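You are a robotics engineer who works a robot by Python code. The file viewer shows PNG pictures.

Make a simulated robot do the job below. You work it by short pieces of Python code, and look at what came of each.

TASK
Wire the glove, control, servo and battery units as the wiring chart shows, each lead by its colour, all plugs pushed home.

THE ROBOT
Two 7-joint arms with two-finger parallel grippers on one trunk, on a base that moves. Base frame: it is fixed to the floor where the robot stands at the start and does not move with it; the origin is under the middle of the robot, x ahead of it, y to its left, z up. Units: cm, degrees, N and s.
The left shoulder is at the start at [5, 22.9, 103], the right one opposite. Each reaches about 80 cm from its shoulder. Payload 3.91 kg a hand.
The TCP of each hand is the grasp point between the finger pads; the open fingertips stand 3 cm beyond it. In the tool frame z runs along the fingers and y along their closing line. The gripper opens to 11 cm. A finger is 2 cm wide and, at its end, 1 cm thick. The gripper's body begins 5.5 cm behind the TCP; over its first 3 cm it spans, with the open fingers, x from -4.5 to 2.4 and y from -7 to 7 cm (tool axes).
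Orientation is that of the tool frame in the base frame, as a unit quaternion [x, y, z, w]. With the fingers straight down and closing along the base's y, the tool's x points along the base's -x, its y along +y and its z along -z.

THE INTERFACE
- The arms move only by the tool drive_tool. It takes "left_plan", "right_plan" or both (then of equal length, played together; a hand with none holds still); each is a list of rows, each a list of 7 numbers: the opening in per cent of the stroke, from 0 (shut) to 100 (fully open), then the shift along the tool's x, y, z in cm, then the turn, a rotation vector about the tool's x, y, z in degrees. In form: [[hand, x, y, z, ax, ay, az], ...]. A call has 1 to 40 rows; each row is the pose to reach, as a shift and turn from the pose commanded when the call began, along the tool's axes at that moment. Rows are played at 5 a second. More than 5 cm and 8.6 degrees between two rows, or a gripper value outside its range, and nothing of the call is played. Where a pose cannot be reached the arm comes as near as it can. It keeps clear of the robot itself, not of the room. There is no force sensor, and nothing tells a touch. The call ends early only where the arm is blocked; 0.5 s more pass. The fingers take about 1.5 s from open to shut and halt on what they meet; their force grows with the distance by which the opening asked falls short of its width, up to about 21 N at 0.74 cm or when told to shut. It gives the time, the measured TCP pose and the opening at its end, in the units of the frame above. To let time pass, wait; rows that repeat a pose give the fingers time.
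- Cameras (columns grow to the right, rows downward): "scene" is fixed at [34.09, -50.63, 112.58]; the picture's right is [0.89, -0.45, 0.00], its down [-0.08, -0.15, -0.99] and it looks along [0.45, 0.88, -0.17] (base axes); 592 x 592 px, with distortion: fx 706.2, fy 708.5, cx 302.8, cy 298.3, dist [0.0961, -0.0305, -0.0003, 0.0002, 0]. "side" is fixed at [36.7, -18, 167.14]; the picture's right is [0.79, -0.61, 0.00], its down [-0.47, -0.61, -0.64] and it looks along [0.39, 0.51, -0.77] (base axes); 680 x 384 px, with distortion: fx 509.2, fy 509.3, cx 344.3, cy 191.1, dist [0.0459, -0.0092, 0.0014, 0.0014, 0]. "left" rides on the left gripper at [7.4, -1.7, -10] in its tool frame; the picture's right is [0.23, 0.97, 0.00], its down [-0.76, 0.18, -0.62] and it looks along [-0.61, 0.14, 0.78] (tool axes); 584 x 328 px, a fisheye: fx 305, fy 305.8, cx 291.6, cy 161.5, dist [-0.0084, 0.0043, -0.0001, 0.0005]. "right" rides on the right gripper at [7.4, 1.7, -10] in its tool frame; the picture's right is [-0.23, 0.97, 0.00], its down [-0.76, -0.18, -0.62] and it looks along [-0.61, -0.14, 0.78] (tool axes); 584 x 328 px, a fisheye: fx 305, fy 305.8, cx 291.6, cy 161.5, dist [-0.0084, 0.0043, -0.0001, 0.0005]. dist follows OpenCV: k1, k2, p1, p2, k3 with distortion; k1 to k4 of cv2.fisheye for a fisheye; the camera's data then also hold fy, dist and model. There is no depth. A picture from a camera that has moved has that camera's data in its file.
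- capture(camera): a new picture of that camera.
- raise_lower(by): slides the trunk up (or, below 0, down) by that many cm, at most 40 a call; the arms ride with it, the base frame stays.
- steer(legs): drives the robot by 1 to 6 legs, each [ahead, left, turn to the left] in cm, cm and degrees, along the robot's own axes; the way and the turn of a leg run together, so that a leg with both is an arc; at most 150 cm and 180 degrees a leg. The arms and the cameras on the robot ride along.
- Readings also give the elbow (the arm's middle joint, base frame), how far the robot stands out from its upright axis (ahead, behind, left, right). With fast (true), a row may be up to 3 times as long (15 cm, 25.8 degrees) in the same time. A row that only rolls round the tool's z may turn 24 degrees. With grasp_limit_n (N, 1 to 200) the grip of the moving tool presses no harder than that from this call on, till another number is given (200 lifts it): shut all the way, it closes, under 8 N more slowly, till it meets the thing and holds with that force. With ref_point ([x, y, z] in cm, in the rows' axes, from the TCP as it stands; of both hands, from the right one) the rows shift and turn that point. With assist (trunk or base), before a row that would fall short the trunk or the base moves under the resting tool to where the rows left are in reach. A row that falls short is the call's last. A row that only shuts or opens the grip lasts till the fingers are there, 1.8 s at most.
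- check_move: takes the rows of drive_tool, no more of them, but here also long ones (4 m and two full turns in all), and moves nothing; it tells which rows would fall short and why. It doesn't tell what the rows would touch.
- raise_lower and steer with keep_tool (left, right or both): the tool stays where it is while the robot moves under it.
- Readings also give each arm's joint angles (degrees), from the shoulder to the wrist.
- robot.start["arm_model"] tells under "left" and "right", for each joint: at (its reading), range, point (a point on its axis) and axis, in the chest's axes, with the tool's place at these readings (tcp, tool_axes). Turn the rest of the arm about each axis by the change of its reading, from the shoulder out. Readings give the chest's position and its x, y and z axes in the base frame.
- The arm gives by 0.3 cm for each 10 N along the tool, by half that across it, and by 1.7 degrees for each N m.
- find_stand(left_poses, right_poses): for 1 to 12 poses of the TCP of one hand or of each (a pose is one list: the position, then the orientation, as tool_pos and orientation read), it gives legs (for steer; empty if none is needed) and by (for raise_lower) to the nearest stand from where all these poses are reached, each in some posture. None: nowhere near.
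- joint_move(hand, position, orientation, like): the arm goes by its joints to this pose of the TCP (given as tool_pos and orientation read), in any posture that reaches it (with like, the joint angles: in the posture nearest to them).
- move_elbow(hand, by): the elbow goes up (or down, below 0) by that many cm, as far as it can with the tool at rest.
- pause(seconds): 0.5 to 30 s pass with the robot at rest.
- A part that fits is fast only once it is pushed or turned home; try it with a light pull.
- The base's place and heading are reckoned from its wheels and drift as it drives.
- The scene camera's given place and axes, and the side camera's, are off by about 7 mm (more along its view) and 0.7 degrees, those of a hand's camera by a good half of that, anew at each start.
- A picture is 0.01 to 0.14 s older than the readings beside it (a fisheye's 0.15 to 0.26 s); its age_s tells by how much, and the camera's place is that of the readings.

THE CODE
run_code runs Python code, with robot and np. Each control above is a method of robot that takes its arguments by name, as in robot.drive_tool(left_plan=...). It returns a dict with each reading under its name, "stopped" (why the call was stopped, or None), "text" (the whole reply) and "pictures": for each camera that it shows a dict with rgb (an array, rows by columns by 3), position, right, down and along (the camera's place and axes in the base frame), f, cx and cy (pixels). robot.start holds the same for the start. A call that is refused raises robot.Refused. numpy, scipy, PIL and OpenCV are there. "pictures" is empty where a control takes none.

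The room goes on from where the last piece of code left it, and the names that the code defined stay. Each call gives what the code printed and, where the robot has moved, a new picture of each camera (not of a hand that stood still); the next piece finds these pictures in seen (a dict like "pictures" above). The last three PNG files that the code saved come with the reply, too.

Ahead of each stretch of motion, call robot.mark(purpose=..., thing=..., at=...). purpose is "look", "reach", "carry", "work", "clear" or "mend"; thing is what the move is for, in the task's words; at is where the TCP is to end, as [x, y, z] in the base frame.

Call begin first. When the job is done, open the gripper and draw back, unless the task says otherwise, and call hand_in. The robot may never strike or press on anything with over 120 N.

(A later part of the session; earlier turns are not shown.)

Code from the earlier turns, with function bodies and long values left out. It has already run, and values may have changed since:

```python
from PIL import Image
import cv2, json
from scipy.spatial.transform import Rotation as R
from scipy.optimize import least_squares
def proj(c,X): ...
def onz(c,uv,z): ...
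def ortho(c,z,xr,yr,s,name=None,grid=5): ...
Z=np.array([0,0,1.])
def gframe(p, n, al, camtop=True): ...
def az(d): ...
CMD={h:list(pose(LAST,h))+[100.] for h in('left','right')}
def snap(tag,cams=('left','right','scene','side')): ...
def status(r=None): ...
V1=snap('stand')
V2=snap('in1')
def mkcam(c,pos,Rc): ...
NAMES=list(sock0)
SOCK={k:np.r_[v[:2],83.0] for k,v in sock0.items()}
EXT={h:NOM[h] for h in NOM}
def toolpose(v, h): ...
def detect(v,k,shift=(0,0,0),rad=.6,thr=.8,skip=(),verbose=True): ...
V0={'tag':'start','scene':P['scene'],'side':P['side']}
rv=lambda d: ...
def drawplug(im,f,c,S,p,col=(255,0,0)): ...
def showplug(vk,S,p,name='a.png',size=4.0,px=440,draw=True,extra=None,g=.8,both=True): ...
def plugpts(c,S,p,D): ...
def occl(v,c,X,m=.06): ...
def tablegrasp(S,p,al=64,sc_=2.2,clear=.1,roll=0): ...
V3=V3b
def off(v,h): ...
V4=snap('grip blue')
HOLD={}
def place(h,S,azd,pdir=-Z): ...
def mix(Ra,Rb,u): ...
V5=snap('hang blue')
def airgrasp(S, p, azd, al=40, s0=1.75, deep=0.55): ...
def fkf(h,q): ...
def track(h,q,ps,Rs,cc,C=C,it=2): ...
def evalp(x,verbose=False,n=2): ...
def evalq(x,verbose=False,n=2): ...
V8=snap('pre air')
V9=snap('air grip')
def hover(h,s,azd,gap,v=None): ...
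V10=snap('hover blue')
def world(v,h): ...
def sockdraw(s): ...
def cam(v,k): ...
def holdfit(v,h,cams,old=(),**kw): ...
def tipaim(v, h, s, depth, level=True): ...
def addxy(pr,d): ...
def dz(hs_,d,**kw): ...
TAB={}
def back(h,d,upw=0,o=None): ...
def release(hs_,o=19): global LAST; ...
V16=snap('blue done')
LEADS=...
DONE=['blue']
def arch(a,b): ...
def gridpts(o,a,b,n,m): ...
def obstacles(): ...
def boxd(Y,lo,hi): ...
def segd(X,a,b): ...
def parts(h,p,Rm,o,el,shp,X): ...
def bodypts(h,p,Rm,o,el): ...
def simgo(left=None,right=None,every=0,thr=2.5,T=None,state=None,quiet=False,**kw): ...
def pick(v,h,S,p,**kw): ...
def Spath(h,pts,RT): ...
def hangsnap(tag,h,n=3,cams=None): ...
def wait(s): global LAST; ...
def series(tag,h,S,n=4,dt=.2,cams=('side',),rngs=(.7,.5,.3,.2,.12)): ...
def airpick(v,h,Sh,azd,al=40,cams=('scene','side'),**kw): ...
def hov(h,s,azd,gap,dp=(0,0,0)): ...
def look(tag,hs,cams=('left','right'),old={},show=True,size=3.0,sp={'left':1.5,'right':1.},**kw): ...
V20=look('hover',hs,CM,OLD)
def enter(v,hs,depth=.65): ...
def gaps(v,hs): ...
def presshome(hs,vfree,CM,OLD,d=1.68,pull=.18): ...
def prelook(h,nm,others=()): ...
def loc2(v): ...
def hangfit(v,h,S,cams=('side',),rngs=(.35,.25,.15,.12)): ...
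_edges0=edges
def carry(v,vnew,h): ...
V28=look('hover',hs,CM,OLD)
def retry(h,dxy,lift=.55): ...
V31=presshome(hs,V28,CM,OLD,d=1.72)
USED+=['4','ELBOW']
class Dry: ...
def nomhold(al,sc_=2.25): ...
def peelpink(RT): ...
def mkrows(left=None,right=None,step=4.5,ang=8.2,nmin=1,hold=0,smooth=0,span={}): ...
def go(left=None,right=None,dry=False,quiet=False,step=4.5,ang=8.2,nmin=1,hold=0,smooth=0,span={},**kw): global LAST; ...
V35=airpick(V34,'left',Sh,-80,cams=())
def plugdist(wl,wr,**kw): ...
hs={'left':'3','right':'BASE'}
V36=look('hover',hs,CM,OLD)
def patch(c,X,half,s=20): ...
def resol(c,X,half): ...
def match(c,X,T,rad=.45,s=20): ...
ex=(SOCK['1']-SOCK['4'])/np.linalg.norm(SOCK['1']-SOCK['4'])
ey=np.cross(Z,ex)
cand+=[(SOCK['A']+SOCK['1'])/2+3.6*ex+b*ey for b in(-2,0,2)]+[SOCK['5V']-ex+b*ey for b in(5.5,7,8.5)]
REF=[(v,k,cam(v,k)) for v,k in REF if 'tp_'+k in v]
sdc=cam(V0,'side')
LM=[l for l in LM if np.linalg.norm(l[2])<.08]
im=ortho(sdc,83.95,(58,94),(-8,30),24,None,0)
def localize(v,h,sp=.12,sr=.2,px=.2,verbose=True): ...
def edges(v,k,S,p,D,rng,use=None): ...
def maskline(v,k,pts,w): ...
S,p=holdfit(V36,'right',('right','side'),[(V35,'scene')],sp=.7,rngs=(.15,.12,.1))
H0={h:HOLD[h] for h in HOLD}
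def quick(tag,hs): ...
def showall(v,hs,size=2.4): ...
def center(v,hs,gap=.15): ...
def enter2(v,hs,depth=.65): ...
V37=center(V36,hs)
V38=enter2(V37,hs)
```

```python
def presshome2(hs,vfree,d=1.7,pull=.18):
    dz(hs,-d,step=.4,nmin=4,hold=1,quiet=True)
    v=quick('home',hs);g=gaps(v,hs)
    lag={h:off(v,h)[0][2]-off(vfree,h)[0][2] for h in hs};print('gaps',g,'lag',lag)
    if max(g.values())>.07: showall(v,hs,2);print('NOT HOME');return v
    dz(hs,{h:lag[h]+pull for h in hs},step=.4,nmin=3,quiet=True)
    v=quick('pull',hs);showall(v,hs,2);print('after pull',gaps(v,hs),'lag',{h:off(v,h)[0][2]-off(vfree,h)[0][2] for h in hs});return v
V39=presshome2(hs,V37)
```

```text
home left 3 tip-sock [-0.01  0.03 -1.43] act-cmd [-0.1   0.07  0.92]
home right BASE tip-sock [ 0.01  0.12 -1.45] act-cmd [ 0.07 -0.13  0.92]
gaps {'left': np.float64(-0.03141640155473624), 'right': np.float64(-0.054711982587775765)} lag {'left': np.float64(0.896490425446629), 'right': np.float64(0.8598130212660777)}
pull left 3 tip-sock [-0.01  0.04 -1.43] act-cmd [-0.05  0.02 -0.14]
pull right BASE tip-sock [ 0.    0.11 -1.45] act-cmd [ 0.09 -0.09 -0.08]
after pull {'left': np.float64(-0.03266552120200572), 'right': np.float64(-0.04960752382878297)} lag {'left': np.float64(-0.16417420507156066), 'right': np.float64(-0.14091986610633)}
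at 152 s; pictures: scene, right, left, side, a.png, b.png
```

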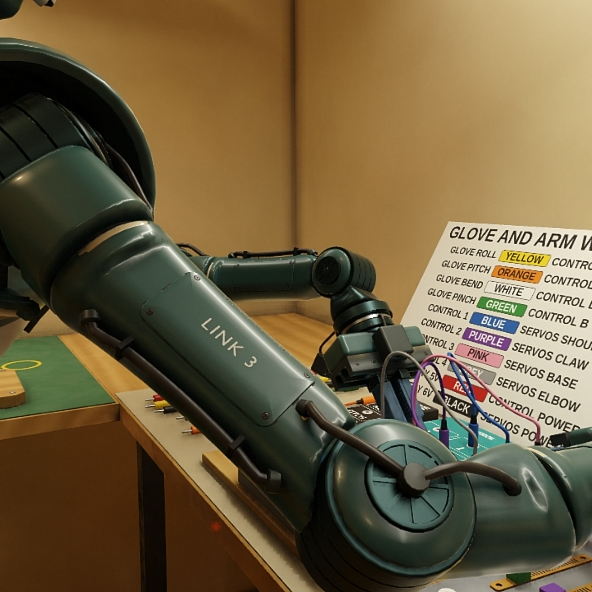

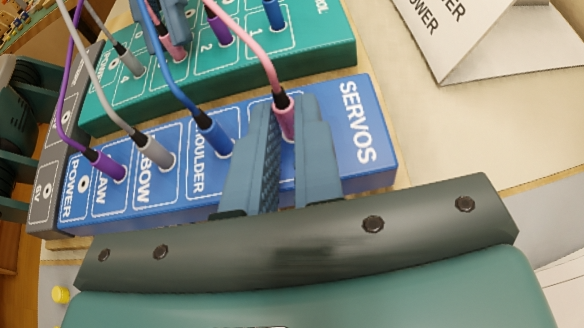

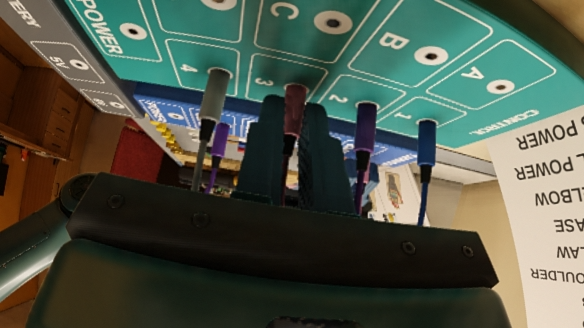

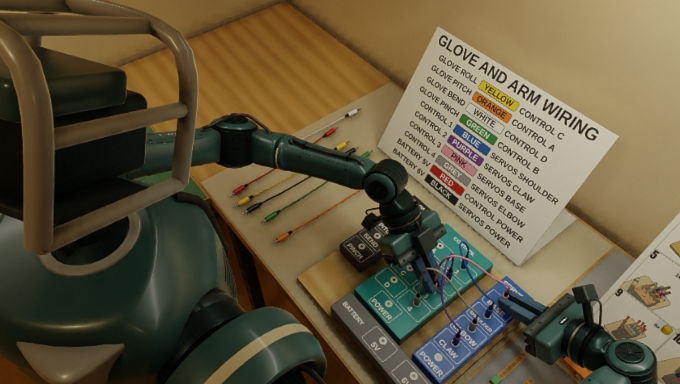

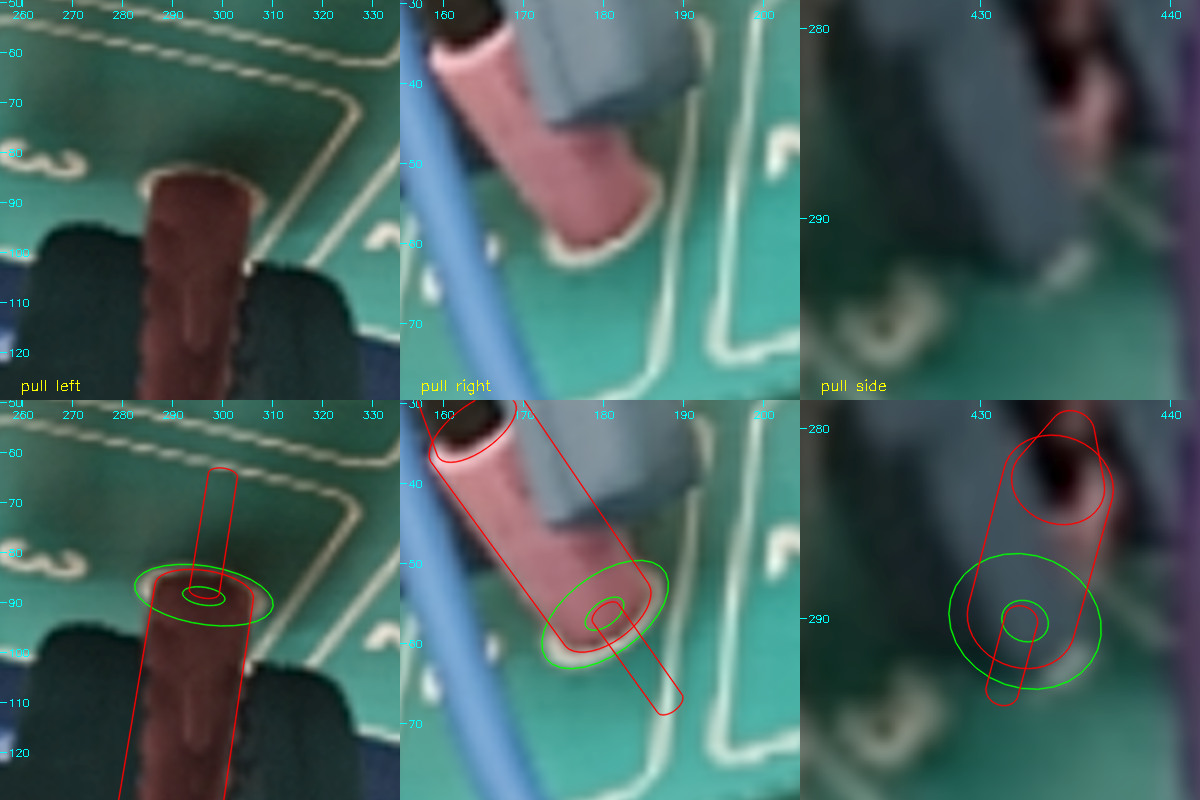

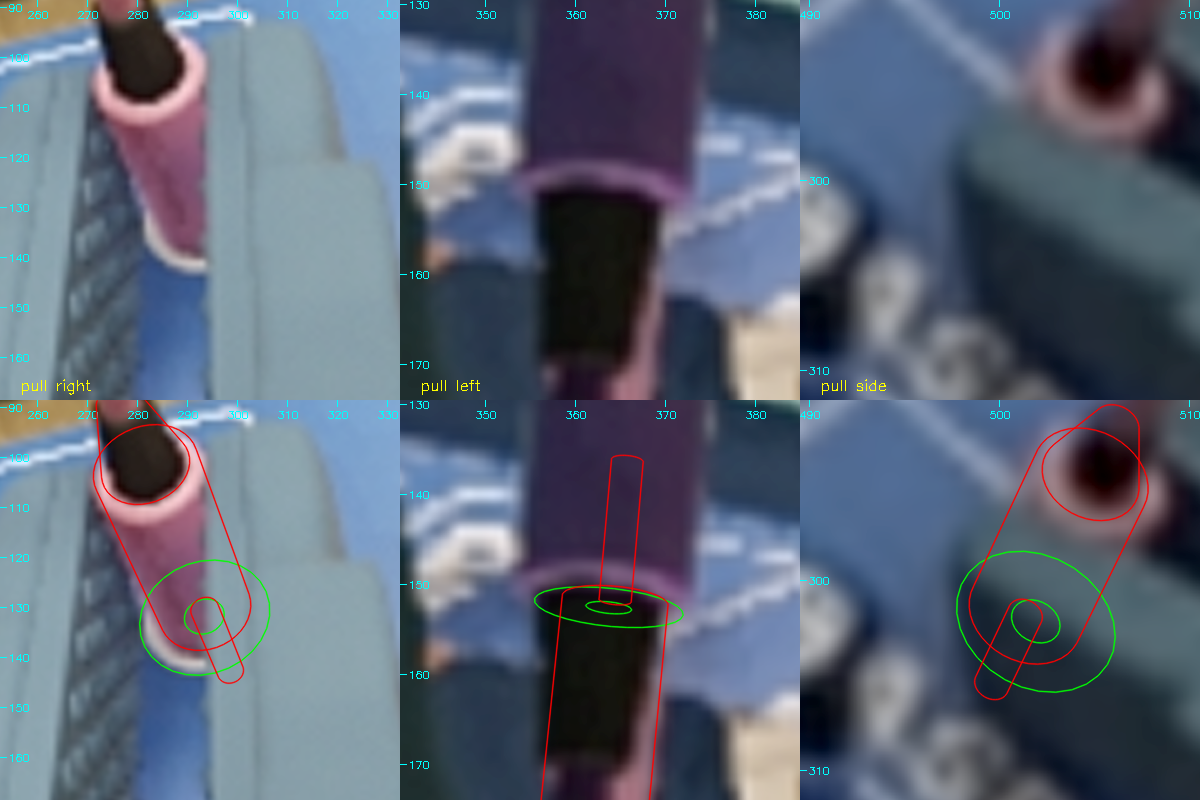

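```python
USED+=['3','BASE'];DONE.append('pink')
print('chest front',onz(cam(V39,'side'),[(200,200),(228,255),(237,290)],113))
NOMAIR=(np.array([1.15,0,3.85]),np.array([np.sin(np.radians(40.5)),0,np.cos(np.radians(40.5))]))
def lane(nm,St,azT=-100):
    S=TAB[nm][0];y=S[1];x=S[0];pT,RT=place('left',St,azT)
    return Spath('left',[((x-1,y,85),.0),((x-6,y,93.5),.15),((x-15,y+.5,98.5),.5),((x-18.5,y+1.5,101.5),.75),((x-18.5,y+1,106.5),.87),(St,1)],RT)
pg,Rg=tablegrasp(*TAB['orange'],al=64,sc_=2.25);R0=CMD['right'][1];RL0=CMD['left'][1]
Sg=np.array([75,20,91.]);AZ=0;pa,Ra=airgrasp(Sg,-Z,AZ)
wl=[back('left',3,0,19),(np.array([77,19,96.]),mix(RL0,Rg,.15),19),(np.array([81,33,95.]),mix(RL0,Rg,.75),19),(pg+np.array([-1,0,3.]),Rg,19)]
wr=[back('right',2.3,.3,19),(np.array([84,-7,97.]),R0,19),(np.array([78,2,107.]),mix(R0,Ra,.15),25),(np.array([71,12,105.]),mix(R0,Ra,.65),36),(np.array([66,15,98.]),Ra,36)]
with Dry() as d:
    for h in CMD:CMD[h][2]=19
    d.go(wl,wr,step=4.3,every=3);d.go(left=[(pg,Rg,0)]);HOLD['left']=nomhold(64)
    d.go(left=lane('orange',(77,22.7,109)),step=3,smooth=4.35,every=4)
    d.go(right=[(pa,Ra,0)]);HOLD['right']=NOMAIR
    pl,Rl=hov('left','PITCH',-90,.4);pr,Rr=hov('right','A',-10,.4)
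    d.go([(pl+np.array([0,1,9]),Rl,0),(pl+2.5*Z,Rl,0),(pl,Rl,0)],[(pr+np.array([-2.5,.5,3.5]),Rr,0),(pr+1.2*Z,Rr,0),(pr,Rr,0)],every=3)
```

```text
chest front [[ 47.52  28.19 113.  ]
 [ 46.24  18.2  113.  ]
 [ 44.72  13.28 113.  ]]
left 28 rows; margins [ 98.  24.  71.  37.  84.  33. 117.] maxerr 0.00 end [ 67.  23. -75.  86.  48. -78.  55.] [ 59.  60. 102.] 
     near: {'finger/units': (1.0, 0.0), 'finger/purple': (1.4, 0.5), 'finger/grey': (1.5, 1.0), 'finger/pink': (0.5, 0.5)}
    [77. 10. 88.] [ 64.   1. -76.  77.  79. -59. -27.] [ 61.  49. 100.]
    [77. 14. 92.] [ 67.   8. -74.  87.  80. -62. -20.] [ 62.  52. 101.]
    [77. 19. 96.] [ 70.  16. -71.  96.  78. -66.  -7.] [ 61.  56. 103.]
    [77. 22. 96.] [ 71.  21. -71. 102.  73. -68.   5.] [ 60.  59. 104.]
    [78. 25. 96.] [ 71.  25. -71. 105.  69. -70.  16.] [ 59.  61. 104.]
    [79. 28. 96.] [ 71.  27. -71. 107.  65. -73.  27.] [ 59.  62. 104.]
    [80. 31. 95.] [ 71.  28. -71. 107.  61. -77.  36.] [ 58.  62. 105.]
    [81. 33. 95.] [ 72.  28. -71. 105.  58. -81.  44.] [ 58.  63. 105.]
    [83. 35. 92.] [ 70.  27. -73. 100.  53. -82.  51.] [ 59.  62. 104.]
    [87. 37. 87.] [ 68.  24. -75.  88.  48. -79.  55.] [ 59.  60. 102.]
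right 28 rows; margins [88. 55. 64. -1. 48. -1. 52.] maxerr 1.53 end [  82.   32.  -83.  145.   53. -116.  111.] [ 68. -10. 109.] 
     near: {'finger/units': (0.7, 0.0), 'palm/stuff': (2.2, 0.0), 'finger/blue': (1.4, 0.0), 'finger/pink': (0.5, 0.0)}
    [85. -3. 87.] [ 30.  44. -13.  66. 109. -92.  94.] [ 55. -19.  94.]
    [85. -7. 94.] [ 33.  50. -10.  69. 114. -97. 100.] [ 55. -21.  97.]
    [ 81.  -4. 103.] [ 36.  55.  -8.  87. 116. -97. 112.] [ 55. -23. 100.]
    [ 77.   3. 107.] [ 43.  55. -12. 104. 111. -97. 120.] [ 57. -22. 101.]
    [ 75.   6. 107.] [  50.   52.  -19.  113.  103. -100.  118.] [ 59. -21. 102.]
    [ 73.   9. 106.] [  56.   49.  -26.  120.   95. -104.  116.] [ 61. -19. 103.]
    [ 72.  11. 105.] [  62.   45.  -34.  127.   86. -109.  113.] [ 63. -17. 104.]
    [ 70.  13. 104.] [  66.   41.  -43.  135.   77. -114.  110.] [ 65. -15. 105.]
    [ 68.  14. 102.] [  71.   38.  -57.  143.   65. -116.  108.] [ 66. -14. 106.]
    [66. 15. 98.] [  80.   33.  -80.  145.   54. -116.  110.] [ 68. -11. 109.]
     hand-hand (8.3, 0.0)
left 1 rows; margins [103.  44.  70.  58. 116.  37. 117.] maxerr 0.00 end [ 65.  21. -77.  81.  46. -74.  54.] [ 59.  59. 101.] 
     near: {'finger/table': (0.7, 1.0)}
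     hand-hand (16.5, 0.0)
left 36 rows; margins [96. 41. 70. 47. 45. 11. 37.] maxerr 0.00 end [ 69.  18. -44.  85. 112. -82. 135.] [ 61.  58. 104.] 
     near: {'finger/table': (0.7, 0.0)}
    [88. 38. 83.] [ 65.  21. -77.  81.  46. -74.  54.] [ 59.  59. 101.]
    [87. 38. 88.] [ 68.  23. -75.  88.  49. -80.  55.] [ 59.  60. 103.]
    [83. 38. 96.] [ 73.  26. -65.  93.  65. -95.  64.] [ 59.  61. 106.]
    [ 79.  38. 100.] [  73.   28.  -57.   95.   78. -102.   76.] [ 59.  63. 106.]
    [ 76.  39. 102.] [  70.   31.  -51.   97.   90. -104.   88.] [ 57.  64. 105.]
    [ 74.  40. 103.] [  66.   35.  -45.   97.  101. -103.   99.] [ 56.  66. 104.]
    [ 73.  41. 105.] [  63.   38.  -39.   96.  111. -101.  110.] [ 54.  67. 103.]
    [ 73.  40. 110.] [ 64.  37. -36.  94. 119. -97. 122.] [ 55.  67. 103.]
    [ 76.  32. 111.] [ 67.  26. -40.  90. 116. -88. 132.] [ 58.  62. 103.]
    [ 77.  25. 112.] [ 69.  18. -44.  85. 112. -82. 135.] [ 61.  58. 104.]
     hand-hand (11.9, 36.0)
right 3 rows; margins [ 88.  53.  58.  -1. 111.  -1.  61.] maxerr 1.53 end [  80.   30.  -89.  130.   42. -104.  102.] [ 69.  -9. 108.] 
     near: {}
     hand-hand (6.4, 3.0)
left 7 rows; margins [101.  41.  98.  59.  52.  33.  37.] maxerr 0.00 end [ 46.  20. -49.  78. 102. -67. 113.] [54. 58. 93.] 
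     near: {'finger/units': (2.3, 7.0)}
    [ 77.  25. 112.] [ 69.  18. -44.  85. 112. -82. 135.] [ 61.  58. 104.]
    [ 80.  27. 102.] [ 58.  21. -46.  84. 106. -75. 127.] [58. 59. 99.]
    [81. 27. 90.] [ 48.  20. -49.  79. 102. -67. 116.] [55. 58. 94.]
right 7 rows; margins [ 90.  53.  55.  14. 122.  11.  70.] maxerr 0.00 end [ 76.  36. -92. 114.  36. -90.  97.] [ 67. -13. 107.] 
     near: {}
    [73. 20. 95.] [  80.   30.  -89.  130.   42. -104.  102.] [ 69.  -9. 108.]
    [78. 16. 94.] [ 80.  36. -89. 124.  40. -99.  99.] [ 67. -12. 108.]
    [83. 15. 90.] [ 77.  36. -91. 114.  37. -91.  97.] [ 67. -13. 107.]
     hand-hand (2.7, 3.5)
at 152 s; pictures: none, as the robot has not moved
```

```python
def rwait(z=99,x=72): return np.array([x,14.5,z]),gframe(-Z,az(0),40,False),36
def outbound(nm,first=False,o=19,zw=99):
    pg,Rg=tablegrasp(*TAB[nm],al=64,sc_=2.25);RL0=CMD['left'][1];p0=CMD['left'][0];y=pg[1]
    if first: wl=[back('left',3,0,19),(np.array([77,19,96.]),mix(RL0,Rg,.15),19),(np.array([81,33,95.]),mix(RL0,Rg,.75),19),(pg+np.array([-1,0,3.]),Rg,o)]
    else: wl=[back('left',2.3,.3,19),(np.array([min(p0[0],78),(33+y)/2,96.]),mix(RL0,Rg,.1),19),(np.array([pg[0]-8,y,97.]),mix(RL0,Rg,.6),o),(pg+np.array([-1,0,3.]),Rg,o)]
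    pw,Rw,_=rwait(zw);R0=CMD['right'][1]
    if first: wr=[back('right',2.3,.3,19),(np.array([84,-7,97.]),R0,19),(np.array([79,2,107.]),mix(R0,Rw,.15),25),(np.array([75,12,106.]),mix(R0,Rw,.65),36),(pw,Rw,36)]
    else: wr=[back('right',3,0,19),(pw,Rw,36)]
    return wl,wr,pg,Rg
def carryglove(nm,azr=-5,high=False):
    a,b=LEADS[nm];pl,Rl=hov('left',b,-90,.4);pr,Rr=hov('right',a,azr,.4)
    if high: return [(pl+np.array([-.3*(pl[0]-77),1,19]),Rl,0),(pl+np.array([0,1,9]),Rl,0),(pl+2.5*Z,Rl,0),(pl,Rl,0)],[(pr+np.array([-1,0,7]),Rr,0),(pr+1.5*Z,Rr,0),(pr,Rr,0)]
    return [(pl+np.array([0,1.5,11]),Rl,0),(pl+2.5*Z,Rl,0),(pl,Rl,0)],[(pr+np.array([-2.5,.5,3.5]),Rr,0),(pr+1.2*Z,Rr,0),(pr,Rr,0)]
def lane(nm,St,azT=-100):
    S=TAB[nm][0];y=S[1];x=S[0];pT,RT=place('left',St,azT);hi=St[2]>112
    return Spath('left',[((x-1,y,85),.0),((x-6,y,93.5),.15),((x-15,y+.5,98.5),.5),((x-18.5,y+1.5,101.5),.75),((x-18.5,y+1,106.5),.87)]+([((74,32,St[2]-.5),.97)] if hi else [])+[(St,1)],RT)
XF={'orange':(82,20.7,109),'green':(78.5,20.7,109),'yellow':(79,19,118),'white':(78,19,118)}
D0_=list(DONE)
with Dry() as d:
  for nm in('orange','green','yellow','white'):
    print('=====',nm)
    for h in CMD:CMD[h][2]=19
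    St=np.array(XF[nm],float);hi=St[2]>112
    wl,wr,pg,Rg=outbound(nm,nm=='orange',zw=104 if hi else 99)
    d.go(wl,wr,step=4.3,thr=2,span={} if nm=='orange' else {'right':(0,.4)});d.go(left=[(pg,Rg,0)],thr=0);HOLD['left']=nomhold(64)
    d.go(left=lane(nm,St),step=3.3,smooth=4.35,thr=2)
    pa,Ra=airgrasp(St+np.array([-2,-2.7,-18.2]),-Z,0);d.go(right=[(pa,Ra,0)],thr=2);HOLD['right']=NOMAIR
    d.go(*carryglove(nm,high=hi),thr=2);DONE.append(nm)
    d.go(**{h:[(CMD[h][0]-1.8*Z,None,None)] for h in CMD},thr=0)
DONE[:]=D0_
```

```text
===== orange
left 28 rows; margins [ 98.  24.  71.  37.  84.  33. 117.] maxerr 0.00 end [ 67.  23. -75.  86.  48. -78.  55.] [ 59.  60. 102.] 
     near: {'finger/units': (1.0, 0.0), 'finger/purple': (1.4, 0.5), 'finger/grey': (1.5, 1.0), 'finger/pink': (0.5, 0.5)}
right 28 rows; margins [96. 61. 79.  4. 48.  1. 52.] maxerr 0.00 end [  69.   38.  -68.  140.   43. -114.   90.] [ 66. -14. 105.] 
     near: {'finger/units': (0.7, 0.0), 'finger/blue': (1.4, 0.0), 'finger/pink': (0.5, 0.0)}
     hand-hand (8.3, 0.0)
left 1 rows; margins [103.  44.  70.  58. 116.  37. 117.] maxerr 0.00 end [ 65.  21. -77.  81.  46. -74.  54.] [ 59.  59. 101.] 
     near: {}
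     hand-hand (14.8, 0.0)
left 37 rows; margins [96. 33. 70. 47. 45. 11. 43.] maxerr 0.00 end [ 74.  10. -45.  68. 111. -84. 128.] [ 63.  54. 106.] 
     near: {'finger/table': (0.7, 0.0)}
     hand-hand (10.1, 36.0)
right 2 rows; margins [101.  57.  73.   4. 121.   1.  82.] maxerr 0.00 end [  67.   34.  -74.  124.   34. -102.   85.] [ 66. -11. 103.] 
     near: {}
     hand-hand (6.6, 2.0)
left 7 rows; margins [96. 33. 98. 59. 53. 31. 44.] maxerr 0.00 end [ 46.  20. -49.  78. 102. -67. 113.] [54. 58. 93.] 
     near: {}
right 7 rows; margins [103.  57.  71.  20. 130.  13.  87.] maxerr 0.00 end [ 63.  38. -76. 115.  29. -92.  84.] [ 65. -13. 102.] 
     near: {'palm/pink': (1.8, 7.0)}
     hand-hand (3.1, 5.0)
left 1 rows; margins [111.  42.  98.  66.  62.  48.  59.] maxerr 0.00 end [ 45.  19. -49.  76. 102. -66. 111.] [54. 58. 93.] 
     near: {'finger/orange': (-0.0, 1.0)}
right 1 rows; margins [107.  61.  69.  29. 135.  23.  87.] maxerr 0.00 end [ 61.  38. -78. 114.  27. -90.  85.] [ 64. -13. 101.] 
     near: {}
     hand-hand (4.8, 0.0)
===== green
left 24 rows; margins [100.  42.  74.  54.  56.  18.  60.] maxerr 0.00 end [ 66.  31. -73.  86.  50. -76.  50.] [ 57.  63. 102.] 
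     near: {'finger/units': (0.6, 0.0), 'finger/orange': (0.5, 0.0)}
right 24 rows; margins [101.  61.  69.   4. 121.   1.  82.] maxerr 0.00 end [  69.   38.  -68.  140.   43. -114.   90.] [ 66. -14. 104.] 
     near: {'finger/units': (0.8, 0.0), 'palm/purple': (1.7, 0.0), 'palm/pink': (1.4, 0.0), 'finger/orange': (0.5, 0.0), 'palm/orange': (0.7, 0.0)}
     hand-hand (4.8, 0.0)
left 1 rows; margins [104.  51.  73.  58. 114.  39. 122.] maxerr 0.00 end [ 64.  28. -74.  81.  48. -72.  49.] [ 57.  62. 101.] 
     near: {}
     hand-hand (21.2, 0.0)
Traceback (most recent call last):
  File "code79", line 27, in <module>
    d.go(left=lane(nm,St),step=3.3,smooth=4.35,thr=2)
    ~~~~^^^^^^^^^^^^^^^^^^^^^^^^^^^^^^^^^^^^^^^^^^^^^
  File "code66", line 8, in go
    rows,T=mkrows(left,right,**kw);s.q=simgo(T=T,state=s.q,every=every,thr=thr)
           ~~~~~~^^^^^^^^^^^^^^^^^
  File "code68", line 16, in mkrows
    assert ok,'too long'
           ^^
AssertionError: too long
at 152 s; pictures: none, as the robot has not moved
```

```python
DONE[:]=D0_
def rwait(z=99,x=74): return np.array([x,14.3,z]),gframe(-Z,az(5),42,False),36
with Dry() as d:
  for nm in('orange','green','yellow','white'):
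    print('=====',nm)
    for h in CMD:CMD[h][2]=19
    St=np.array(XF[nm],float);hi=St[2]>112
    wl,wr,pg,Rg=outbound(nm,nm=='orange',zw=104 if hi else 99)
    if nm!='orange': wr[-1]=rwait(104 if hi else 99,71.5)
    d.go(wl,wr,step=4.3,thr=2,span={} if nm=='orange' else {'right':(0,.4)});d.go(left=[(pg,Rg,0)],thr=0);HOLD['left']=nomhold(64)
    d.go(left=lane(nm,St),step=4.2,smooth=4.35,thr=2)
    pa,Ra=airgrasp(St+np.array([-2,-2.7,-18.2]),-Z,0);d.go(right=[(pa,Ra,0)],thr=2);HOLD['right']=NOMAIR
    d.go(*carryglove(nm,high=hi),thr=2)
    d.go(**{h:[(CMD[h][0]-1.8*Z,None,None)] for h in CMD},thr=1);DONE.append(nm)
DONE[:]=D0_
```

```text
===== orange
left 28 rows; margins [ 98.  24.  71.  37.  84.  33. 117.] maxerr 0.00 end [ 67.  23. -75.  86.  48. -78.  55.] [ 59.  60. 102.] 
     near: {'finger/units': (1.0, 0.0), 'finger/purple': (1.4, 0.5), 'finger/grey': (1.5, 1.0), 'finger/pink': (0.5, 0.5)}
right 28 rows; margins [96. 64. 81.  5. 48.  5. 53.] maxerr 0.00 end [  66.   41.  -66.  139.   40. -107.   81.] [ 65. -15. 104.] 
     near: {'finger/units': (0.7, 0.0), 'finger/blue': (1.4, 0.0), 'finger/pink': (0.5, 0.0)}
     hand-hand (8.3, 0.0)
left 1 rows; margins [103.  44.  70.  58. 116.  37. 117.] maxerr 0.00 end [ 65.  21. -77.  81.  46. -74.  54.] [ 59.  59. 101.] 
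     near: {}
     hand-hand (14.6, 0.0)
left 22 rows; margins [96. 33. 70. 47. 47. 11. 43.] maxerr 0.00 end [ 74.  10. -45.  68. 110. -84. 128.] [ 63.  54. 106.] 
     near: {'finger/table': (0.7, 0.0)}
     hand-hand (9.0, 21.5)
right 2 rows; margins [104.  56.  76.   5. 124.   8.  89.] maxerr 0.00 end [  64.   33.  -71.  124.   33. -103.   83.] [ 66. -11. 102.] 
     near: {}
     hand-hand (6.6, 2.0)
left 7 rows; margins [96. 33. 99. 59. 54. 31. 43.] maxerr 0.00 end [ 46.  20. -48.  78. 101. -67. 114.] [54. 58. 93.] 
     near: {}
right 7 rows; margins [106.  56.  74.  20. 131.  12.  89.] maxerr 0.00 end [ 60.  37. -73. 115.  27. -93.  82.] [ 64. -13. 101.] 
     near: {'palm/pink': (1.8, 7.0)}
     hand-hand (3.1, 5.0)
left 1 rows; margins [111.  42.  98.  66.  63.  48.  58.] maxerr 0.00 end [ 45.  19. -49.  76. 101. -67. 111.] [54. 58. 93.] 
     near: {'finger/units': (0.6, 1.0)}
right 1 rows; margins [110.  60.  72.  29. 137.  22.  89.] maxerr 0.00 end [ 59.  37. -75. 114.  25. -91.  83.] [ 64. -13. 100.] 
     near: {'finger/units': (0.8, 1.0)}
     hand-hand (4.8, 0.0)
===== green
left 24 rows; margins [100.  42.  75.  54.  56.  18.  60.] maxerr 0.00 end [ 66.  31. -72.  86.  49. -76.  50.] [ 57.  63. 102.] 
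     near: {'finger/units': (0.6, 0.0), 'finger/orange': (0.5, 0.0)}
right 24 rows; margins [104.  60.  72.   1. 124.   4.  87.] maxerr 0.00 end [  66.   40.  -66.  143.   40. -111.   85.] [ 65. -15. 104.] 
     near: {'finger/units': (0.8, 0.0), 'palm/purple': (1.7, 0.0), 'palm/pink': (1.4, 0.0), 'finger/orange': (0.5, 0.0), 'palm/orange': (0.7, 0.0)}
     hand-hand (4.8, 0.0)
left 1 rows; margins [104.  51.  74.  58. 115.  39. 122.] maxerr 0.00 end [ 64.  28. -73.  81.  48. -72.  49.] [ 57.  62. 101.] 
     near: {}
     hand-hand (22.0, 0.0)
left 32 rows; margins [96. 39. 74. 51. 39. 10. 40.] maxerr 0.00 end [ 74.  16. -50.  80. 115. -78. 132.] [ 62.  57. 106.] 
     near: {'finger/table': (0.2, 0.0)}
     hand-hand (8.2, 32.0)
right 2 rows; margins [104.  55.  74.   1. 124.   4.  85.] maxerr 0.00 end [  63.   32.  -73.  130.   32. -108.   87.] [ 66. -11. 101.] 
     near: {}
     hand-hand (6.6, 2.0)
left 8 rows; margins [96. 39. 91. 38. 49. 37. 35.] maxerr 0.00 end [ 42.  32. -56.  99. 102. -56. 122.] [50. 63. 93.] 
     near: {'elbow/sidestuff': (-1.1, 8.0), 'forearm/sidestuff': (1.9, 8.0)}
right 8 rows; margins [107.  55.  72.  14. 132.   7.  84.] maxerr 0.00 end [ 59.  38. -75. 123.  26. -98.  86.] [ 64. -14. 100.] 
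     near: {'palm/grey': (1.7, 8.0)}
     hand-hand (2.9, 6.0)
left 1 rows; margins [106.  54.  91.  45.  62.  59.  50.] maxerr 0.00 end [ 40.  31. -56.  97. 102. -56. 119.] [50. 63. 93.] 
     near: {'elbow/sidestuff': (-1.8, 1.0), 'finger/units': (0.6, 1.0)}
right 1 rows; margins [111.  61.  70.  21. 138.  17.  85.] maxerr 0.00 end [ 57.  38. -77. 122.  24. -96.  87.] [ 63. -14. 100.] 
     near: {'finger/units': (0.8, 1.0)}
     hand-hand (4.8, 0.0)
===== yellow
left 24 rows; margins [102.  54.  79.  42.  49.  19.  53.] maxerr 0.00 end [ 62.  41. -68.  93.  52. -74.  44.] [ 53.  68. 102.] 
     near: {'finger/units': (0.6, 0.0), 'forearm/sidestuff': (1.2, 1.0), 'elbow/sidestuff': (-1.8, 1.0), 'finger/green': (0.5, 0.0)}
right 24 rows; margins [ 96.  60.  70.   2. 113.  -1.  84.] maxerr 0.00 end [  74.   38.  -61.  142.   51. -116.   85.] [ 66. -14. 107.] 
     near: {'finger/units': (0.8, 0.0), 'palm/grey': (1.4, 0.0), 'finger/green': (0.5, 0.0), 'palm/green': (-0.3, 1.0)}
     hand-hand (4.8, 0.0)
left 1 rows; margins [108.  62.  77.  51. 112.  41. 128.] maxerr 0.00 end [ 60.  39. -70.  88.  50. -70.  43.] [ 53.  67. 101.] 
     near: {}
     hand-hand (27.7, 0.0)
left 31 rows; margins [81. 36. 77. 46. 30.  9. 36.] maxerr 0.00 end [ 89.  13. -54.  71. 124. -78. 135.] [ 63.  55. 113.] 
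     near: {'finger/table': (0.4, 0.0)}
     hand-hand (10.0, 30.0)
right 1 rows; margins [ 96.  56.  84.   2. 113.  -1.  87.] maxerr 0.00 end [  74.   33.  -63.  131.   48. -115.   85.] [ 67. -11. 107.] 
     near: {}
     hand-hand (6.6, 1.0)
left 10 rows; margins [81. 36. 87. 62. 40. 37. 37.] maxerr 0.00 end [ 57.  18. -60.  64. 115. -64. 105.] [58. 57. 97.] 
     near: {}
right 10 rows; margins [ 96.  56.  68.   9. 116.   0.  80.] maxerr 0.00 end [  59.   39.  -79.  130.   25. -103.   92.] [ 64. -14. 100.] 
     near: {'finger/green': (1.9, 5.0), 'palm/green': (1.3, 10.0)}
     hand-hand (6.6, 0.0)
left 1 rows; margins [113.  40.  87.  60.  49.  51.  67.] maxerr 0.00 end [ 56.  17. -60.  62. 115. -64. 102.] [58. 57. 97.] 
     near: {'finger/units': (0.6, 1.0)}
right 1 rows; margins [111.  62.  66.  14. 139.  12.  79.] maxerr 0.00 end [  58.   39.  -81.  129.   23. -101.   93.] [ 63. -14. 100.] 
     near: {'finger/units': (0.8, 1.0)}
     hand-hand (8.9, 0.0)
===== white
left 25 rows; margins [89. 40. 74. 49. 43. 16. 68.] maxerr 0.00 end [ 72.  33. -73.  57.  67. -62.  15.] [ 57.  64. 105.] 
     near: {'finger/units': (0.6, 0.0), 'finger/orange': (1.5, 0.0), 'finger/yellow': (0.5, 0.0)}
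right 25 rows; margins [ 96.  61.  66.   2. 113.  -1.  78.] maxerr 0.00 end [  74.   38.  -61.  142.   51. -116.   85.] [ 66. -14. 107.] 
     near: {'finger/units': (0.8, 0.0), 'palm/grey': (1.8, 0.0), 'palm/green': (1.6, 0.0), 'finger/yellow': (0.5, 0.0)}
     hand-hand (8.1, 0.0)
left 1 rows; margins [ 98.  52.  74.  48.  97.  53. 157.] maxerr 0.00 end [ 70.  29. -73.  50.  67. -58.  12.] [ 58.  63. 104.] 
     near: {}
     hand-hand (31.7, 1.0)
left 35 rows; margins [68. 43. 66. 36. 14. -1. 47.] maxerr 0.00 end [102.  20. -79.  74. 147. -66. 125.] [ 61.  59. 120.] 
     near: {'finger/table': (0.4, 0.0)}
     hand-hand (9.3, 34.5)
right 1 rows; margins [ 95.  56.  83.   2. 113.  -1.  85.] maxerr 0.00 end [  75.   33.  -64.  133.   49. -116.   87.] [ 68. -11. 107.] 
     near: {}
     hand-hand (6.6, 1.0)
left 10 rows; margins [68. 43. 57. 47. 17. 49. 46.] maxerr 0.00 end [ 69.  34. -90.  89. 135. -41. 103.] [ 56.  65. 103.] 
     near: {'finger/green': (1.8, 8.0)}
right 10 rows; margins [ 95.  56.  59.   2. 115.  -1.  70.] maxerr 0.00 end [  65.   38.  -88.  137.   27. -106.  102.] [ 65. -14. 102.] 
     near: {}
     hand-hand (6.6, 0.0)
left 1 rows; margins [101.  56.  57.  55.  29.  74.  69.] maxerr 0.00 end [ 67.  33. -89.  87. 135. -41. 101.] [ 56.  64. 102.] 
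     near: {'finger/units': (0.6, 1.0)}
right 1 rows; margins [105.  61.  57.   7. 137.   9.  70.] maxerr 0.00 end [  63.   39.  -90.  135.   24. -104.  102.] [ 64. -14. 101.] 
     near: {'finger/units': (0.8, 1.0)}
     hand-hand (7.3, 0.0)
at 152 s; pictures: none, as the robot has not moved
```

```python
_obs0=obstacles
def obstacles():
    O=_obs0();t=np.arange(24)*np.pi/12
    O['sidestuff']=np.vstack([gridpts((17,61,83),(26,0,0),(0,21,0),10,8)]+[np.c_[28+r*np.cos(t),74+r*np.sin(t),np.full(24,89.)] for r in(3,6,8.5)]);return O
def outbound(nm,first=False,o=19,zw=99,xw=72):
    pg,Rg=tablegrasp(*TAB[nm],al=64,sc_=2.25);RL0=CMD['left'][1];p0=CMD['left'][0];y=pg[1]
    if first: wl=[(np.array([77,21,99.]),mix(RL0,Rg,.15),19),(np.array([81,33,96.]),mix(RL0,Rg,.75),19),(pg+np.array([-1,0,3.]),Rg,o)]
    else: wl=[back('left',2.3,.3,19),(np.array([min(p0[0],78),(33+y)/2,96.]),mix(RL0,Rg,.1),19),(np.array([pg[0]-8,y,97.]),mix(RL0,Rg,.6),o),(pg+np.array([-1,0,3.]),Rg,o)]
    pw,Rw,_=rwait(zw,xw);R0=CMD['right'][1]
    if first: wr=[(np.array([83,-4,103.]),R0,19),(np.array([79,3,107.]),mix(R0,Rw,.15),25),(np.array([75,12,106.]),mix(R0,Rw,.65),36),(pw,Rw,36)]
    else: wr=[back('right',3,0,19),(pw,Rw,36)]
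    return wl,wr,pg,Rg
with Dry() as d:
  for h in CMD:CMD[h][2]=19
  d.go([back('left',4,0,19)],[back('right',3,.3,19)])
  TRUNK=121.
  for h in CMD:CMD[h][0]=CMD[h][0]+8*Z
  for nm in('orange','green','yellow','white'):
    print('=====',nm)
    for h in CMD:CMD[h][2]=19
    St=np.array(XF[nm],float);hi=St[2]>112
    wl,wr,pg,Rg=outbound(nm,nm=='orange',zw=104 if hi else 99,xw=74 if nm=='orange' else 71)
    d.go(wl,wr,step=4.3,thr=2,span={} if nm=='orange' else {'right':(0,.4)});d.go(left=[(pg,Rg,0)],thr=0);HOLD['left']=nomhold(64)
    d.go(left=lane(nm,St),step=4.2,smooth=4.35,thr=2)
    pa,Ra=airgrasp(St+np.array([-2,-2.7,-18.2]),-Z,0);d.go(right=[(pa,Ra,0)],thr=2);HOLD['right']=NOMAIR
    d.go(*carryglove(nm,high=hi),thr=2)
    d.go(**{h:[(CMD[h][0]-1.8*Z,None,None)] for h in CMD},thr=1);DONE.append(nm)
DONE[:]=D0_;TRUNK=113.
```

```text
left 1 rows; margins [104.  24.  71.  61.  83.  53. 145.] maxerr 0.00 end [ 66.   6. -74.  83.  81. -62. -26.] [ 62.  51. 101.] 
     near: {'finger/units': (1.0, 0.0), 'finger/purple': (1.4, 0.0), 'finger/grey': (1.5, 0.0), 'finger/pink': (0.5, 0.0)}
right 1 rows; margins [ 96.  67. 134.  61.  53.  20.  78.] maxerr 0.00 end [ 31.  46. -12.  63. 111. -95.  93.] [ 55. -20.  96.] 
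     near: {'finger/units': (0.7, 0.0), 'palm/stuff': (2.2, 0.0), 'finger/blue': (1.4, 0.0), 'finger/pink': (0.5, 0.0)}
     hand-hand (8.3, 0.0)
===== orange
left 21 rows; margins [104.  29.  72.  38.  83.  39. 118.] maxerr 0.00 end [ 58.  21. -75.  79.  40. -71.  54.] [ 58.  58. 106.] 
     near: {}
right 21 rows; margins [94. 65. 77.  8. 49. 13. 61.] maxerr 0.00 end [ 52.  43. -70. 136.  23. -99.  80.] [ 61. -16. 107.] 
     near: {}
     hand-hand (11.3, 13.0)
left 1 rows; margins [112.  41.  71.  65. 124.  44. 118.] maxerr 0.00 end [ 57.  18. -76.  73.  39. -66.  52.] [ 58.  57. 105.] 
     near: {}
     hand-hand (14.6, 0.0)
left 22 rows; margins [106.  32.  71.  46.  54.  15.  50.] maxerr 0.00 end [ 64.   9. -42.  70. 104. -84. 122.] [ 61.  53. 109.] 
     near: {'finger/table': (0.7, 0.0)}
     hand-hand (9.0, 21.5)
right 2 rows; margins [117.  56.  74.   8. 141.  16.  91.] maxerr 0.00 end [ 51.  33. -73. 120.  19. -96.  81.] [ 63. -12. 105.] 
     near: {}
     hand-hand (6.6, 2.0)
left 7 rows; margins [105.  32. 103.  63.  60.  31.  50.] maxerr 0.00 end [ 39.  14. -44.  67.  97. -68. 101.] [53. 55. 98.] 
     near: {}
right 7 rows; margins [115.  56.  74.  24. 145.  19.  90.] maxerr 0.00 end [ 49.  35. -73. 109.  16. -85.  81.] [ 62. -13. 104.] 
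     near: {'palm/pink': (1.8, 7.0)}
     hand-hand (3.1, 5.0)
left 1 rows; margins [105.  36. 103.  61.  67.  47.  71.] maxerr 0.00 end [ 39.  13. -44.  63.  97. -68.  98.] [53. 54. 98.] 
     near: {'finger/units': (0.6, 1.0)}
right 1 rows; margins [113.  58.  73.  35. 148.  30.  90.] maxerr 0.00 end [ 47.  35. -74. 107.  14. -83.  82.] [ 61. -13. 103.] 
     near: {'finger/units': (0.8, 1.0)}
     hand-hand (4.8, 0.0)
===== green
left 24 rows; margins [105.  36.  76.  56.  62.  24.  69.] maxerr 0.00 end [ 57.  27. -71.  79.  42. -68.  49.] [ 56.  62. 106.] 
     near: {'finger/units': (0.6, 0.0), 'finger/orange': (0.5, 0.0)}
right 24 rows; margins [113.  58.  73.   3. 144.  11.  89.] maxerr 0.00 end [  50.   42.  -72.  141.   20. -104.   82.] [ 61. -16. 106.] 
     near: {'finger/units': (0.8, 0.0), 'palm/purple': (1.7, 0.0), 'palm/pink': (1.4, 0.0), 'finger/orange': (0.5, 0.0), 'palm/orange': (0.7, 0.0)}
     hand-hand (4.8, 0.0)
left 1 rows; margins [113.  48.  75.  65. 122.  47. 123.] maxerr 0.00 end [ 56.  25. -72.  72.  41. -64.  47.] [ 56.  60. 105.] 
     near: {}
     hand-hand (22.2, 0.0)
left 32 rows; margins [107.  38.  75.  50.  46.  14.  45.] maxerr 0.00 end [ 62.  15. -47.  81. 108. -78. 127.] [ 60.  56. 108.] 
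     near: {'finger/table': (0.2, 0.0)}
     hand-hand (8.6, 32.0)
right 2 rows; margins [115.  56.  73.   3. 144.  11.  88.] maxerr 0.00 end [  49.   33.  -74.  126.   17. -101.   84.] [ 62. -12. 104.] 
     near: {}
     hand-hand (6.6, 2.0)
left 8 rows; margins [98. 38. 96. 42. 56. 37. 43.] maxerr 0.00 end [ 32.  26. -51.  89.  98. -59. 110.] [48. 60. 97.] 
     near: {}
right 8 rows; margins [112.  56.  72.  18. 147.  14.  86.] maxerr 0.00 end [ 46.  37. -75. 116.  13. -90.  85.] [ 61. -14. 103.] 
     near: {'palm/grey': (1.7, 8.0)}
     hand-hand (2.9, 6.0)
left 1 rows; margins [97. 48. 96. 55. 66. 56. 62.] maxerr 0.00 end [ 31.  25. -51.  87.  98. -58. 106.] [47. 60. 97.] 
     near: {'finger/units': (0.6, 1.0)}
right 1 rows; margins [111.  59.  71.  28. 151.  25.  86.] maxerr 0.00 end [ 45.  36. -76. 114.  11. -88.  86.] [ 60. -14. 103.] 
     near: {'finger/units': (0.8, 1.0)}
     hand-hand (4.8, 0.0)
===== yellow
left 24 rows; margins [97. 48. 80. 49. 56. 24. 65.] maxerr 0.00 end [ 53.  38. -67.  86.  45. -66.  42.] [ 52.  66. 106.] 
     near: {'finger/units': (0.6, 0.0), 'finger/green': (0.5, 0.0)}
right 24 rows; margins [111.  59.  71.   0. 134.   4.  86.] maxerr 0.00 end [  56.   39.  -65.  144.   30. -111.   81.] [ 63. -15. 108.] 
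     near: {'finger/units': (0.8, 0.0), 'palm/grey': (1.4, 0.0), 'finger/green': (0.5, 0.0), 'palm/green': (-0.3, 1.0)}
     hand-hand (4.8, 0.0)
left 1 rows; margins [117.  58.  79.  58. 119.  49. 130.] maxerr 0.00 end [ 52.  35. -68.  79.  43. -62.  40.] [ 52.  65. 105.] 
     near: {}
     hand-hand (27.8, 0.0)
left 31 rows; margins [94. 37. 79. 46. 37. 13. 39.] maxerr 0.00 end [ 76.  14. -52.  77. 116. -77. 133.] [ 62.  56. 115.] 
     near: {'finger/table': (0.4, 0.0)}
     hand-hand (10.4, 29.5)
right 2 rows; margins [112.  57.  82.   0. 134.   4.  91.] maxerr 0.00 end [  58.   34.  -65.  132.   30. -110.   80.] [ 65. -12. 107.] 
     near: {}
     hand-hand (6.6, 2.0)
left 10 rows; margins [94. 35. 92. 49. 48. 38. 39.] maxerr 0.00 end [ 50.  12. -55.  51. 110. -66.  93.] [ 57.  54. 102.] 
     near: {}
right 10 rows; margins [110.  57.  70.  11. 134.   5.  83.] maxerr 0.00 end [ 44.  38. -77. 123.  10. -95.  89.] [ 60. -14. 103.] 
     near: {'finger/green': (1.9, 5.0), 'palm/green': (1.3, 10.0)}
     hand-hand (6.6, 0.0)
left 1 rows; margins [115.  33.  92.  45.  54.  49.  79.] maxerr 0.00 end [ 49.  10. -55.  47. 110. -66.  89.] [ 57.  53. 102.] 
     near: {'finger/units': (0.6, 1.0)}
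right 1 rows; margins [109.  61.  68.  21. 154.  20.  82.] maxerr 0.00 end [ 43.  38. -79. 121.   8. -92.  90.] [ 59. -14. 102.] 
     near: {'finger/units': (0.8, 1.0)}
     hand-hand (8.9, 0.0)
===== white
left 25 rows; margins [98. 33. 77. 45. 49. 21. 77.] maxerr 0.00 end [ 64.  28. -70.  48.  64. -54.  11.] [ 57.  62. 109.] 
     near: {'finger/units': (0.6, 0.0), 'finger/orange': (1.5, 0.0), 'finger/yellow': (0.5, 0.0)}
right 25 rows; margins [109.  60.  68.   0. 134.   4.  82.] maxerr 0.00 end [  56.   39.  -65.  144.   30. -111.   81.] [ 63. -15. 108.] 
     near: {'finger/units': (0.8, 0.0), 'palm/grey': (1.8, 0.0), 'palm/green': (1.6, 0.0), 'finger/yellow': (0.5, 0.0)}
     hand-hand (8.1, 0.0)
left 1 rows; margins [106.  45.  77.  34.  98.  61. 161.] maxerr 0.01 end [ 63.  22. -70.  36.  66. -50.   4.] [ 59.  59. 108.] 
     near: {}
     hand-hand (30.7, 1.0)
left 35 rows; margins [91. 40. 76. 34. 34. -1. 40.] maxerr 0.00 end [ 79.  17. -58.  80. 121. -72. 132.] [ 62.  58. 116.] 
     near: {'finger/table': (0.4, 0.0)}
     hand-hand (9.7, 34.0)
right 1 rows; margins [112.  56.  82.   0. 134.   3.  90.] maxerr 0.00 end [  58.   33.  -65.  134.   30. -112.   82.] [ 64. -12. 107.] 
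     near: {}
     hand-hand (6.6, 1.0)
left 10 rows; margins [91. 40. 83. 48. 43. 43. 40.] maxerr 0.00 end [ 44.  26. -64.  79. 112. -54. 103.] [ 52.  61. 101.] 
     near: {'finger/green': (1.8, 8.0)}
right 10 rows; margins [109.  56.  66.   5. 134.   2.  79.] maxerr 0.00 end [  43.   38.  -81.  129.    7. -100.   93.] [ 59. -14. 102.] 
     near: {}
     hand-hand (6.6, 0.0)
left 1 rows; margins [109.  48.  83.  65.  52.  61.  69.] maxerr 0.00 end [ 43.  25. -64.  76. 112. -54. 100.] [ 52.  60. 100.] 
     near: {'finger/units': (0.6, 1.0)}
right 1 rows; margins [107.  61.  64.  15. 157.  15.  78.] maxerr 0.00 end [ 41.  38. -83. 127.   5. -97.  94.] [ 59. -14. 102.] 
     near: {'finger/units': (0.8, 1.0)}
     hand-hand (7.3, 0.0)
at 152 s; pictures: none, as the robot has not moved
```

```python
robot.mark(purpose='clear',thing='pink lead',at=list(back('left',4,8)[0]))
release(hs);go([back('left',4,0,19)],[back('right',3,.3,19)],step=2,quiet=True)
LAST=robot.raise_lower(by=8);TRUNK=121.
for h in CMD:CMD[h][0]=CMD[h][0]+8*Z
status()
wl,wr,pg,Rg=outbound('orange',True,xw=74)
simgo(wl,wr,step=4.3,thr=2)
robot.mark(purpose='reach',thing='orange lead',at=list(pg))
go(wl,wr,step=4.3,hold=1)
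def loc2(v,verbose=False):
    for g in('left','right'):detect(v,g,verbose=False,skip=USED);localize(v,g,verbose=verbose)
V40,S,p=prelook('left','orange')
```

```text
left tcp [76.71 12.76 98.59] err [-0.08  0.12 -0.2 ] rot [ 0.03 -0.16 -0.09] open 2.12 q [ 67   6 -75  84  82 -61 -26] elb [ 62.  51. 109.]
right tcp [85.11 -5.82 96.29] err [ 0.01  0.07 -0.07] rot [ 0.12 -0.28  0.34] open 2.1 q [ 32  47 -13  63 111 -95  92] elb [ 55. -20. 104.]
t 155.3 chest [31.41, 22.68, 120.97] stopped None
left 21 rows; margins [103.  29.  71.  38.  82.  40. 118.] maxerr 0.00 end [ 59.  21. -76.  79.  40. -70.  54.] [ 58.  59. 106.] 
     near: {}
right 21 rows; margins [94. 66. 76.  8. 49. 13. 62.] maxerr 0.00 end [ 52.  43. -71. 136.  23. -99.  80.] [ 61. -16. 107.] 
     near: {}
     hand-hand (11.3, 13.0)
left tcp [87.11 37.9  86.11] err [-0.03  0.33 -0.09] rot [-0.22  0.09 -0.04] open 2.12 q [ 58  21 -75  79  40 -70  53] elb [ 57.  59. 106.]
right tcp [74.05 14.28 98.64] err [ 0.05 -0.02 -0.36] rot [-0.11 -0.14  0.11] open 3.96 q [ 52  43 -70 136  22 -99  79] elb [ 61. -17. 107.]
t 160.0 chest [31.54, 22.66, 120.94] stopped None
left loc n 1 + 4 d [ 0.04 -0.08  0.01 -0.02  0.02  0.04] med 0.03 act-cmd [-0.01  0.28 -0.11] [-0.2   0.12 -0.01]
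right loc n 1 + 17 d [-0.   -0.02  0.11 -0.04 -0.04 -0.08] med 0.05 act-cmd [ 0.05 -0.02 -0.19] [-0.14 -0.13  0.02]
S [90.76 37.65 80.47] p [1.0, 0.024, -0.001] sd [0.03 0.01 0.02 0.32 0.17] n [52] med 0.14 {}
moved [-0.05  0.01 -0.01]
at 160 s; pictures: scene, right, left, side, a.png
```

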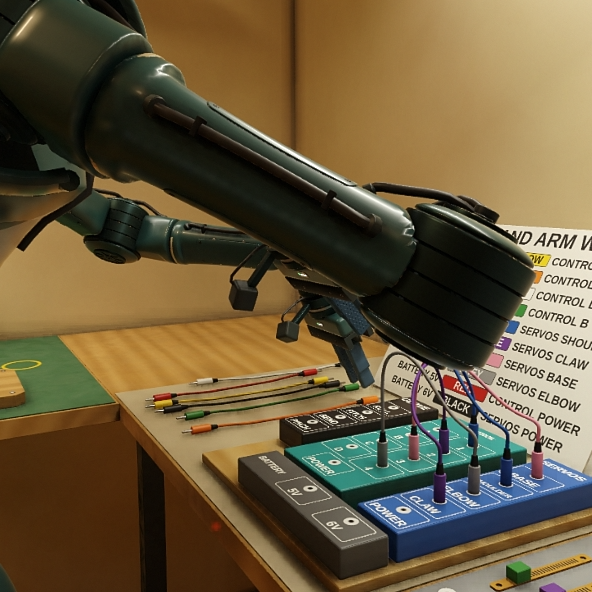

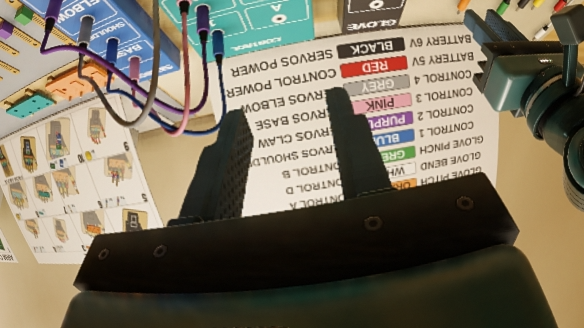

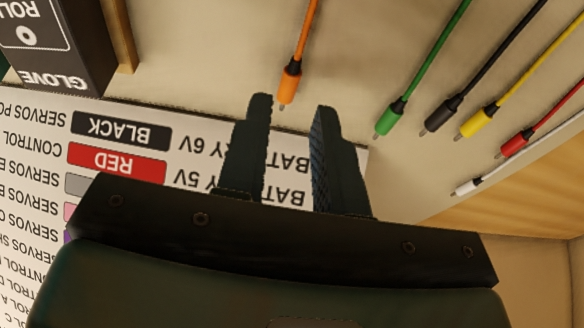

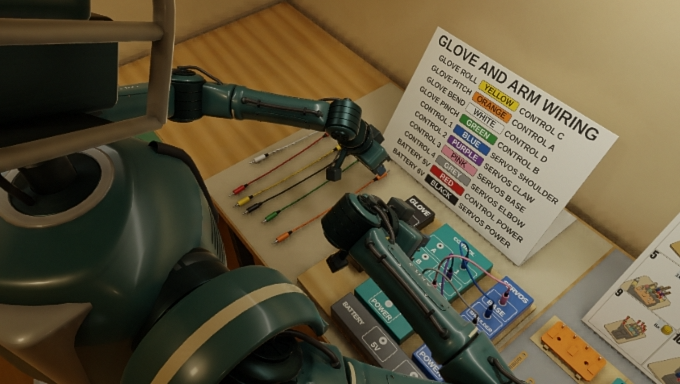

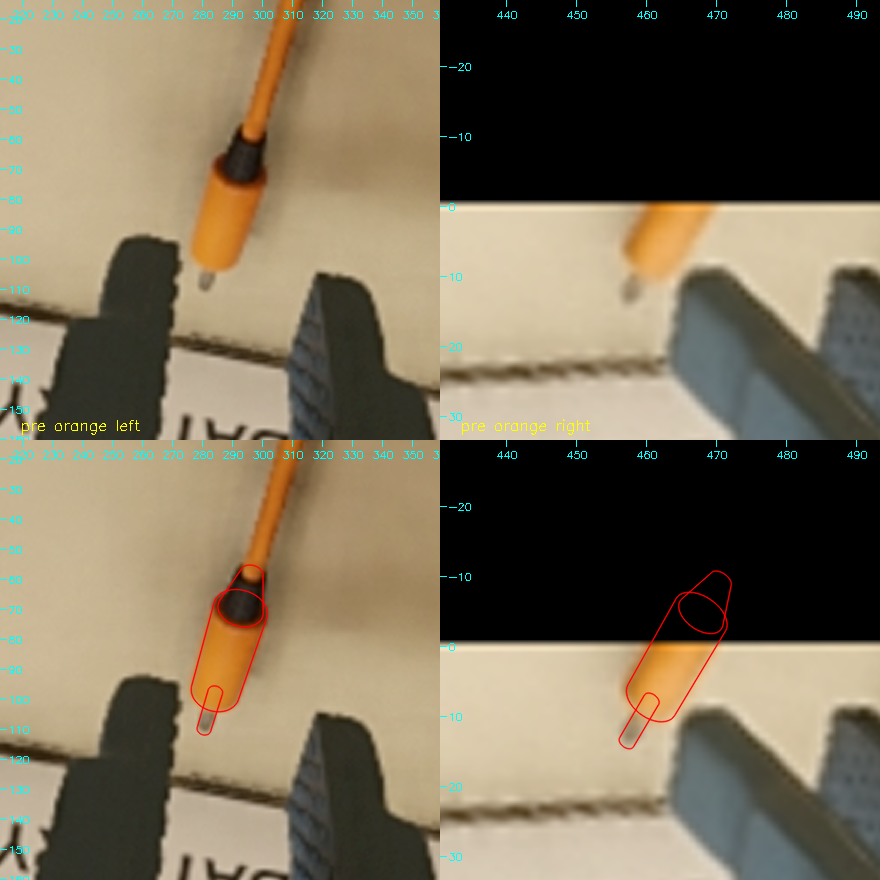

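```python
V41=pick(V40,'left',S,p,al=64,sc_=2.25,clear=.1)
assert .9<LAST['left_opening']<1.08
St=np.array([83,20.,109]);wl=lane('orange',St)
simgo(left=wl,step=3.6,smooth=4.35)
robot.mark(purpose='carry',thing='orange lead',at=list(wl[-1][0]))
go(left=wl,step=3.6,smooth=4.35);wait(8)
Sg=St+np.array([-2,-2.7,-18.2])
V42=snap('hang');loc2(V42,True);showplug([(V42,k) for k in('right','left','side')],Sg,-Z,size=6)
```

```text
left loc n 0 + 3 d [ 0.02 -0.02  0.04 -0.03  0.01  0.02] med 0.02 act-cmd [-0.22  0.36 -0.04] [0.06 0.07 0.14]
open 0.99 hold (array([-1.36,  0.  ,  3.77]), array([-0.9 ,  0.  ,  0.44])) corner z 80.14
left 35 rows; margins [105.  30.  71.  46.  52.  15.  50.] maxerr 0.00 end [ 65.   7. -43.  66. 104. -84. 120.] [ 62.  52. 109.] 
     near: {'finger/table': (0.8, 0.0)}
     hand-hand (9.5, 34.0)
left tcp [ 83.51  22.88 111.85] err [ 0.03  0.13 -0.02] rot [ 0.25 -0.37 -0.21] open 0.99 q [ 66   8 -43  66 104 -84 120] elb [ 62.  53. 110.]
right tcp [74.06 14.29 98.68] err [ 0.06 -0.01 -0.32] rot [-0.07 -0.14  0.01] open 3.96 q [ 52  43 -70 136  22 -99  79] elb [ 61. -17. 107.]
t 169.3 chest [31.49, 22.61, 120.85] stopped None
left loc n 1 + 13 d [-0.04  0.02 -0.06  0.06  0.07  0.02] med 0.07 act-cmd [-0.03  0.23 -0.11] [-0.21 -0.13 -0.17]
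right loc n 1 + 17 d [-0.05 -0.01  0.12 -0.03  0.02 -0.11] med 0.04 act-cmd [ 0.01  0.   -0.15] [-0.07 -0.04 -0.09]
at 177 s; pictures: scene, left, side, a.png
```

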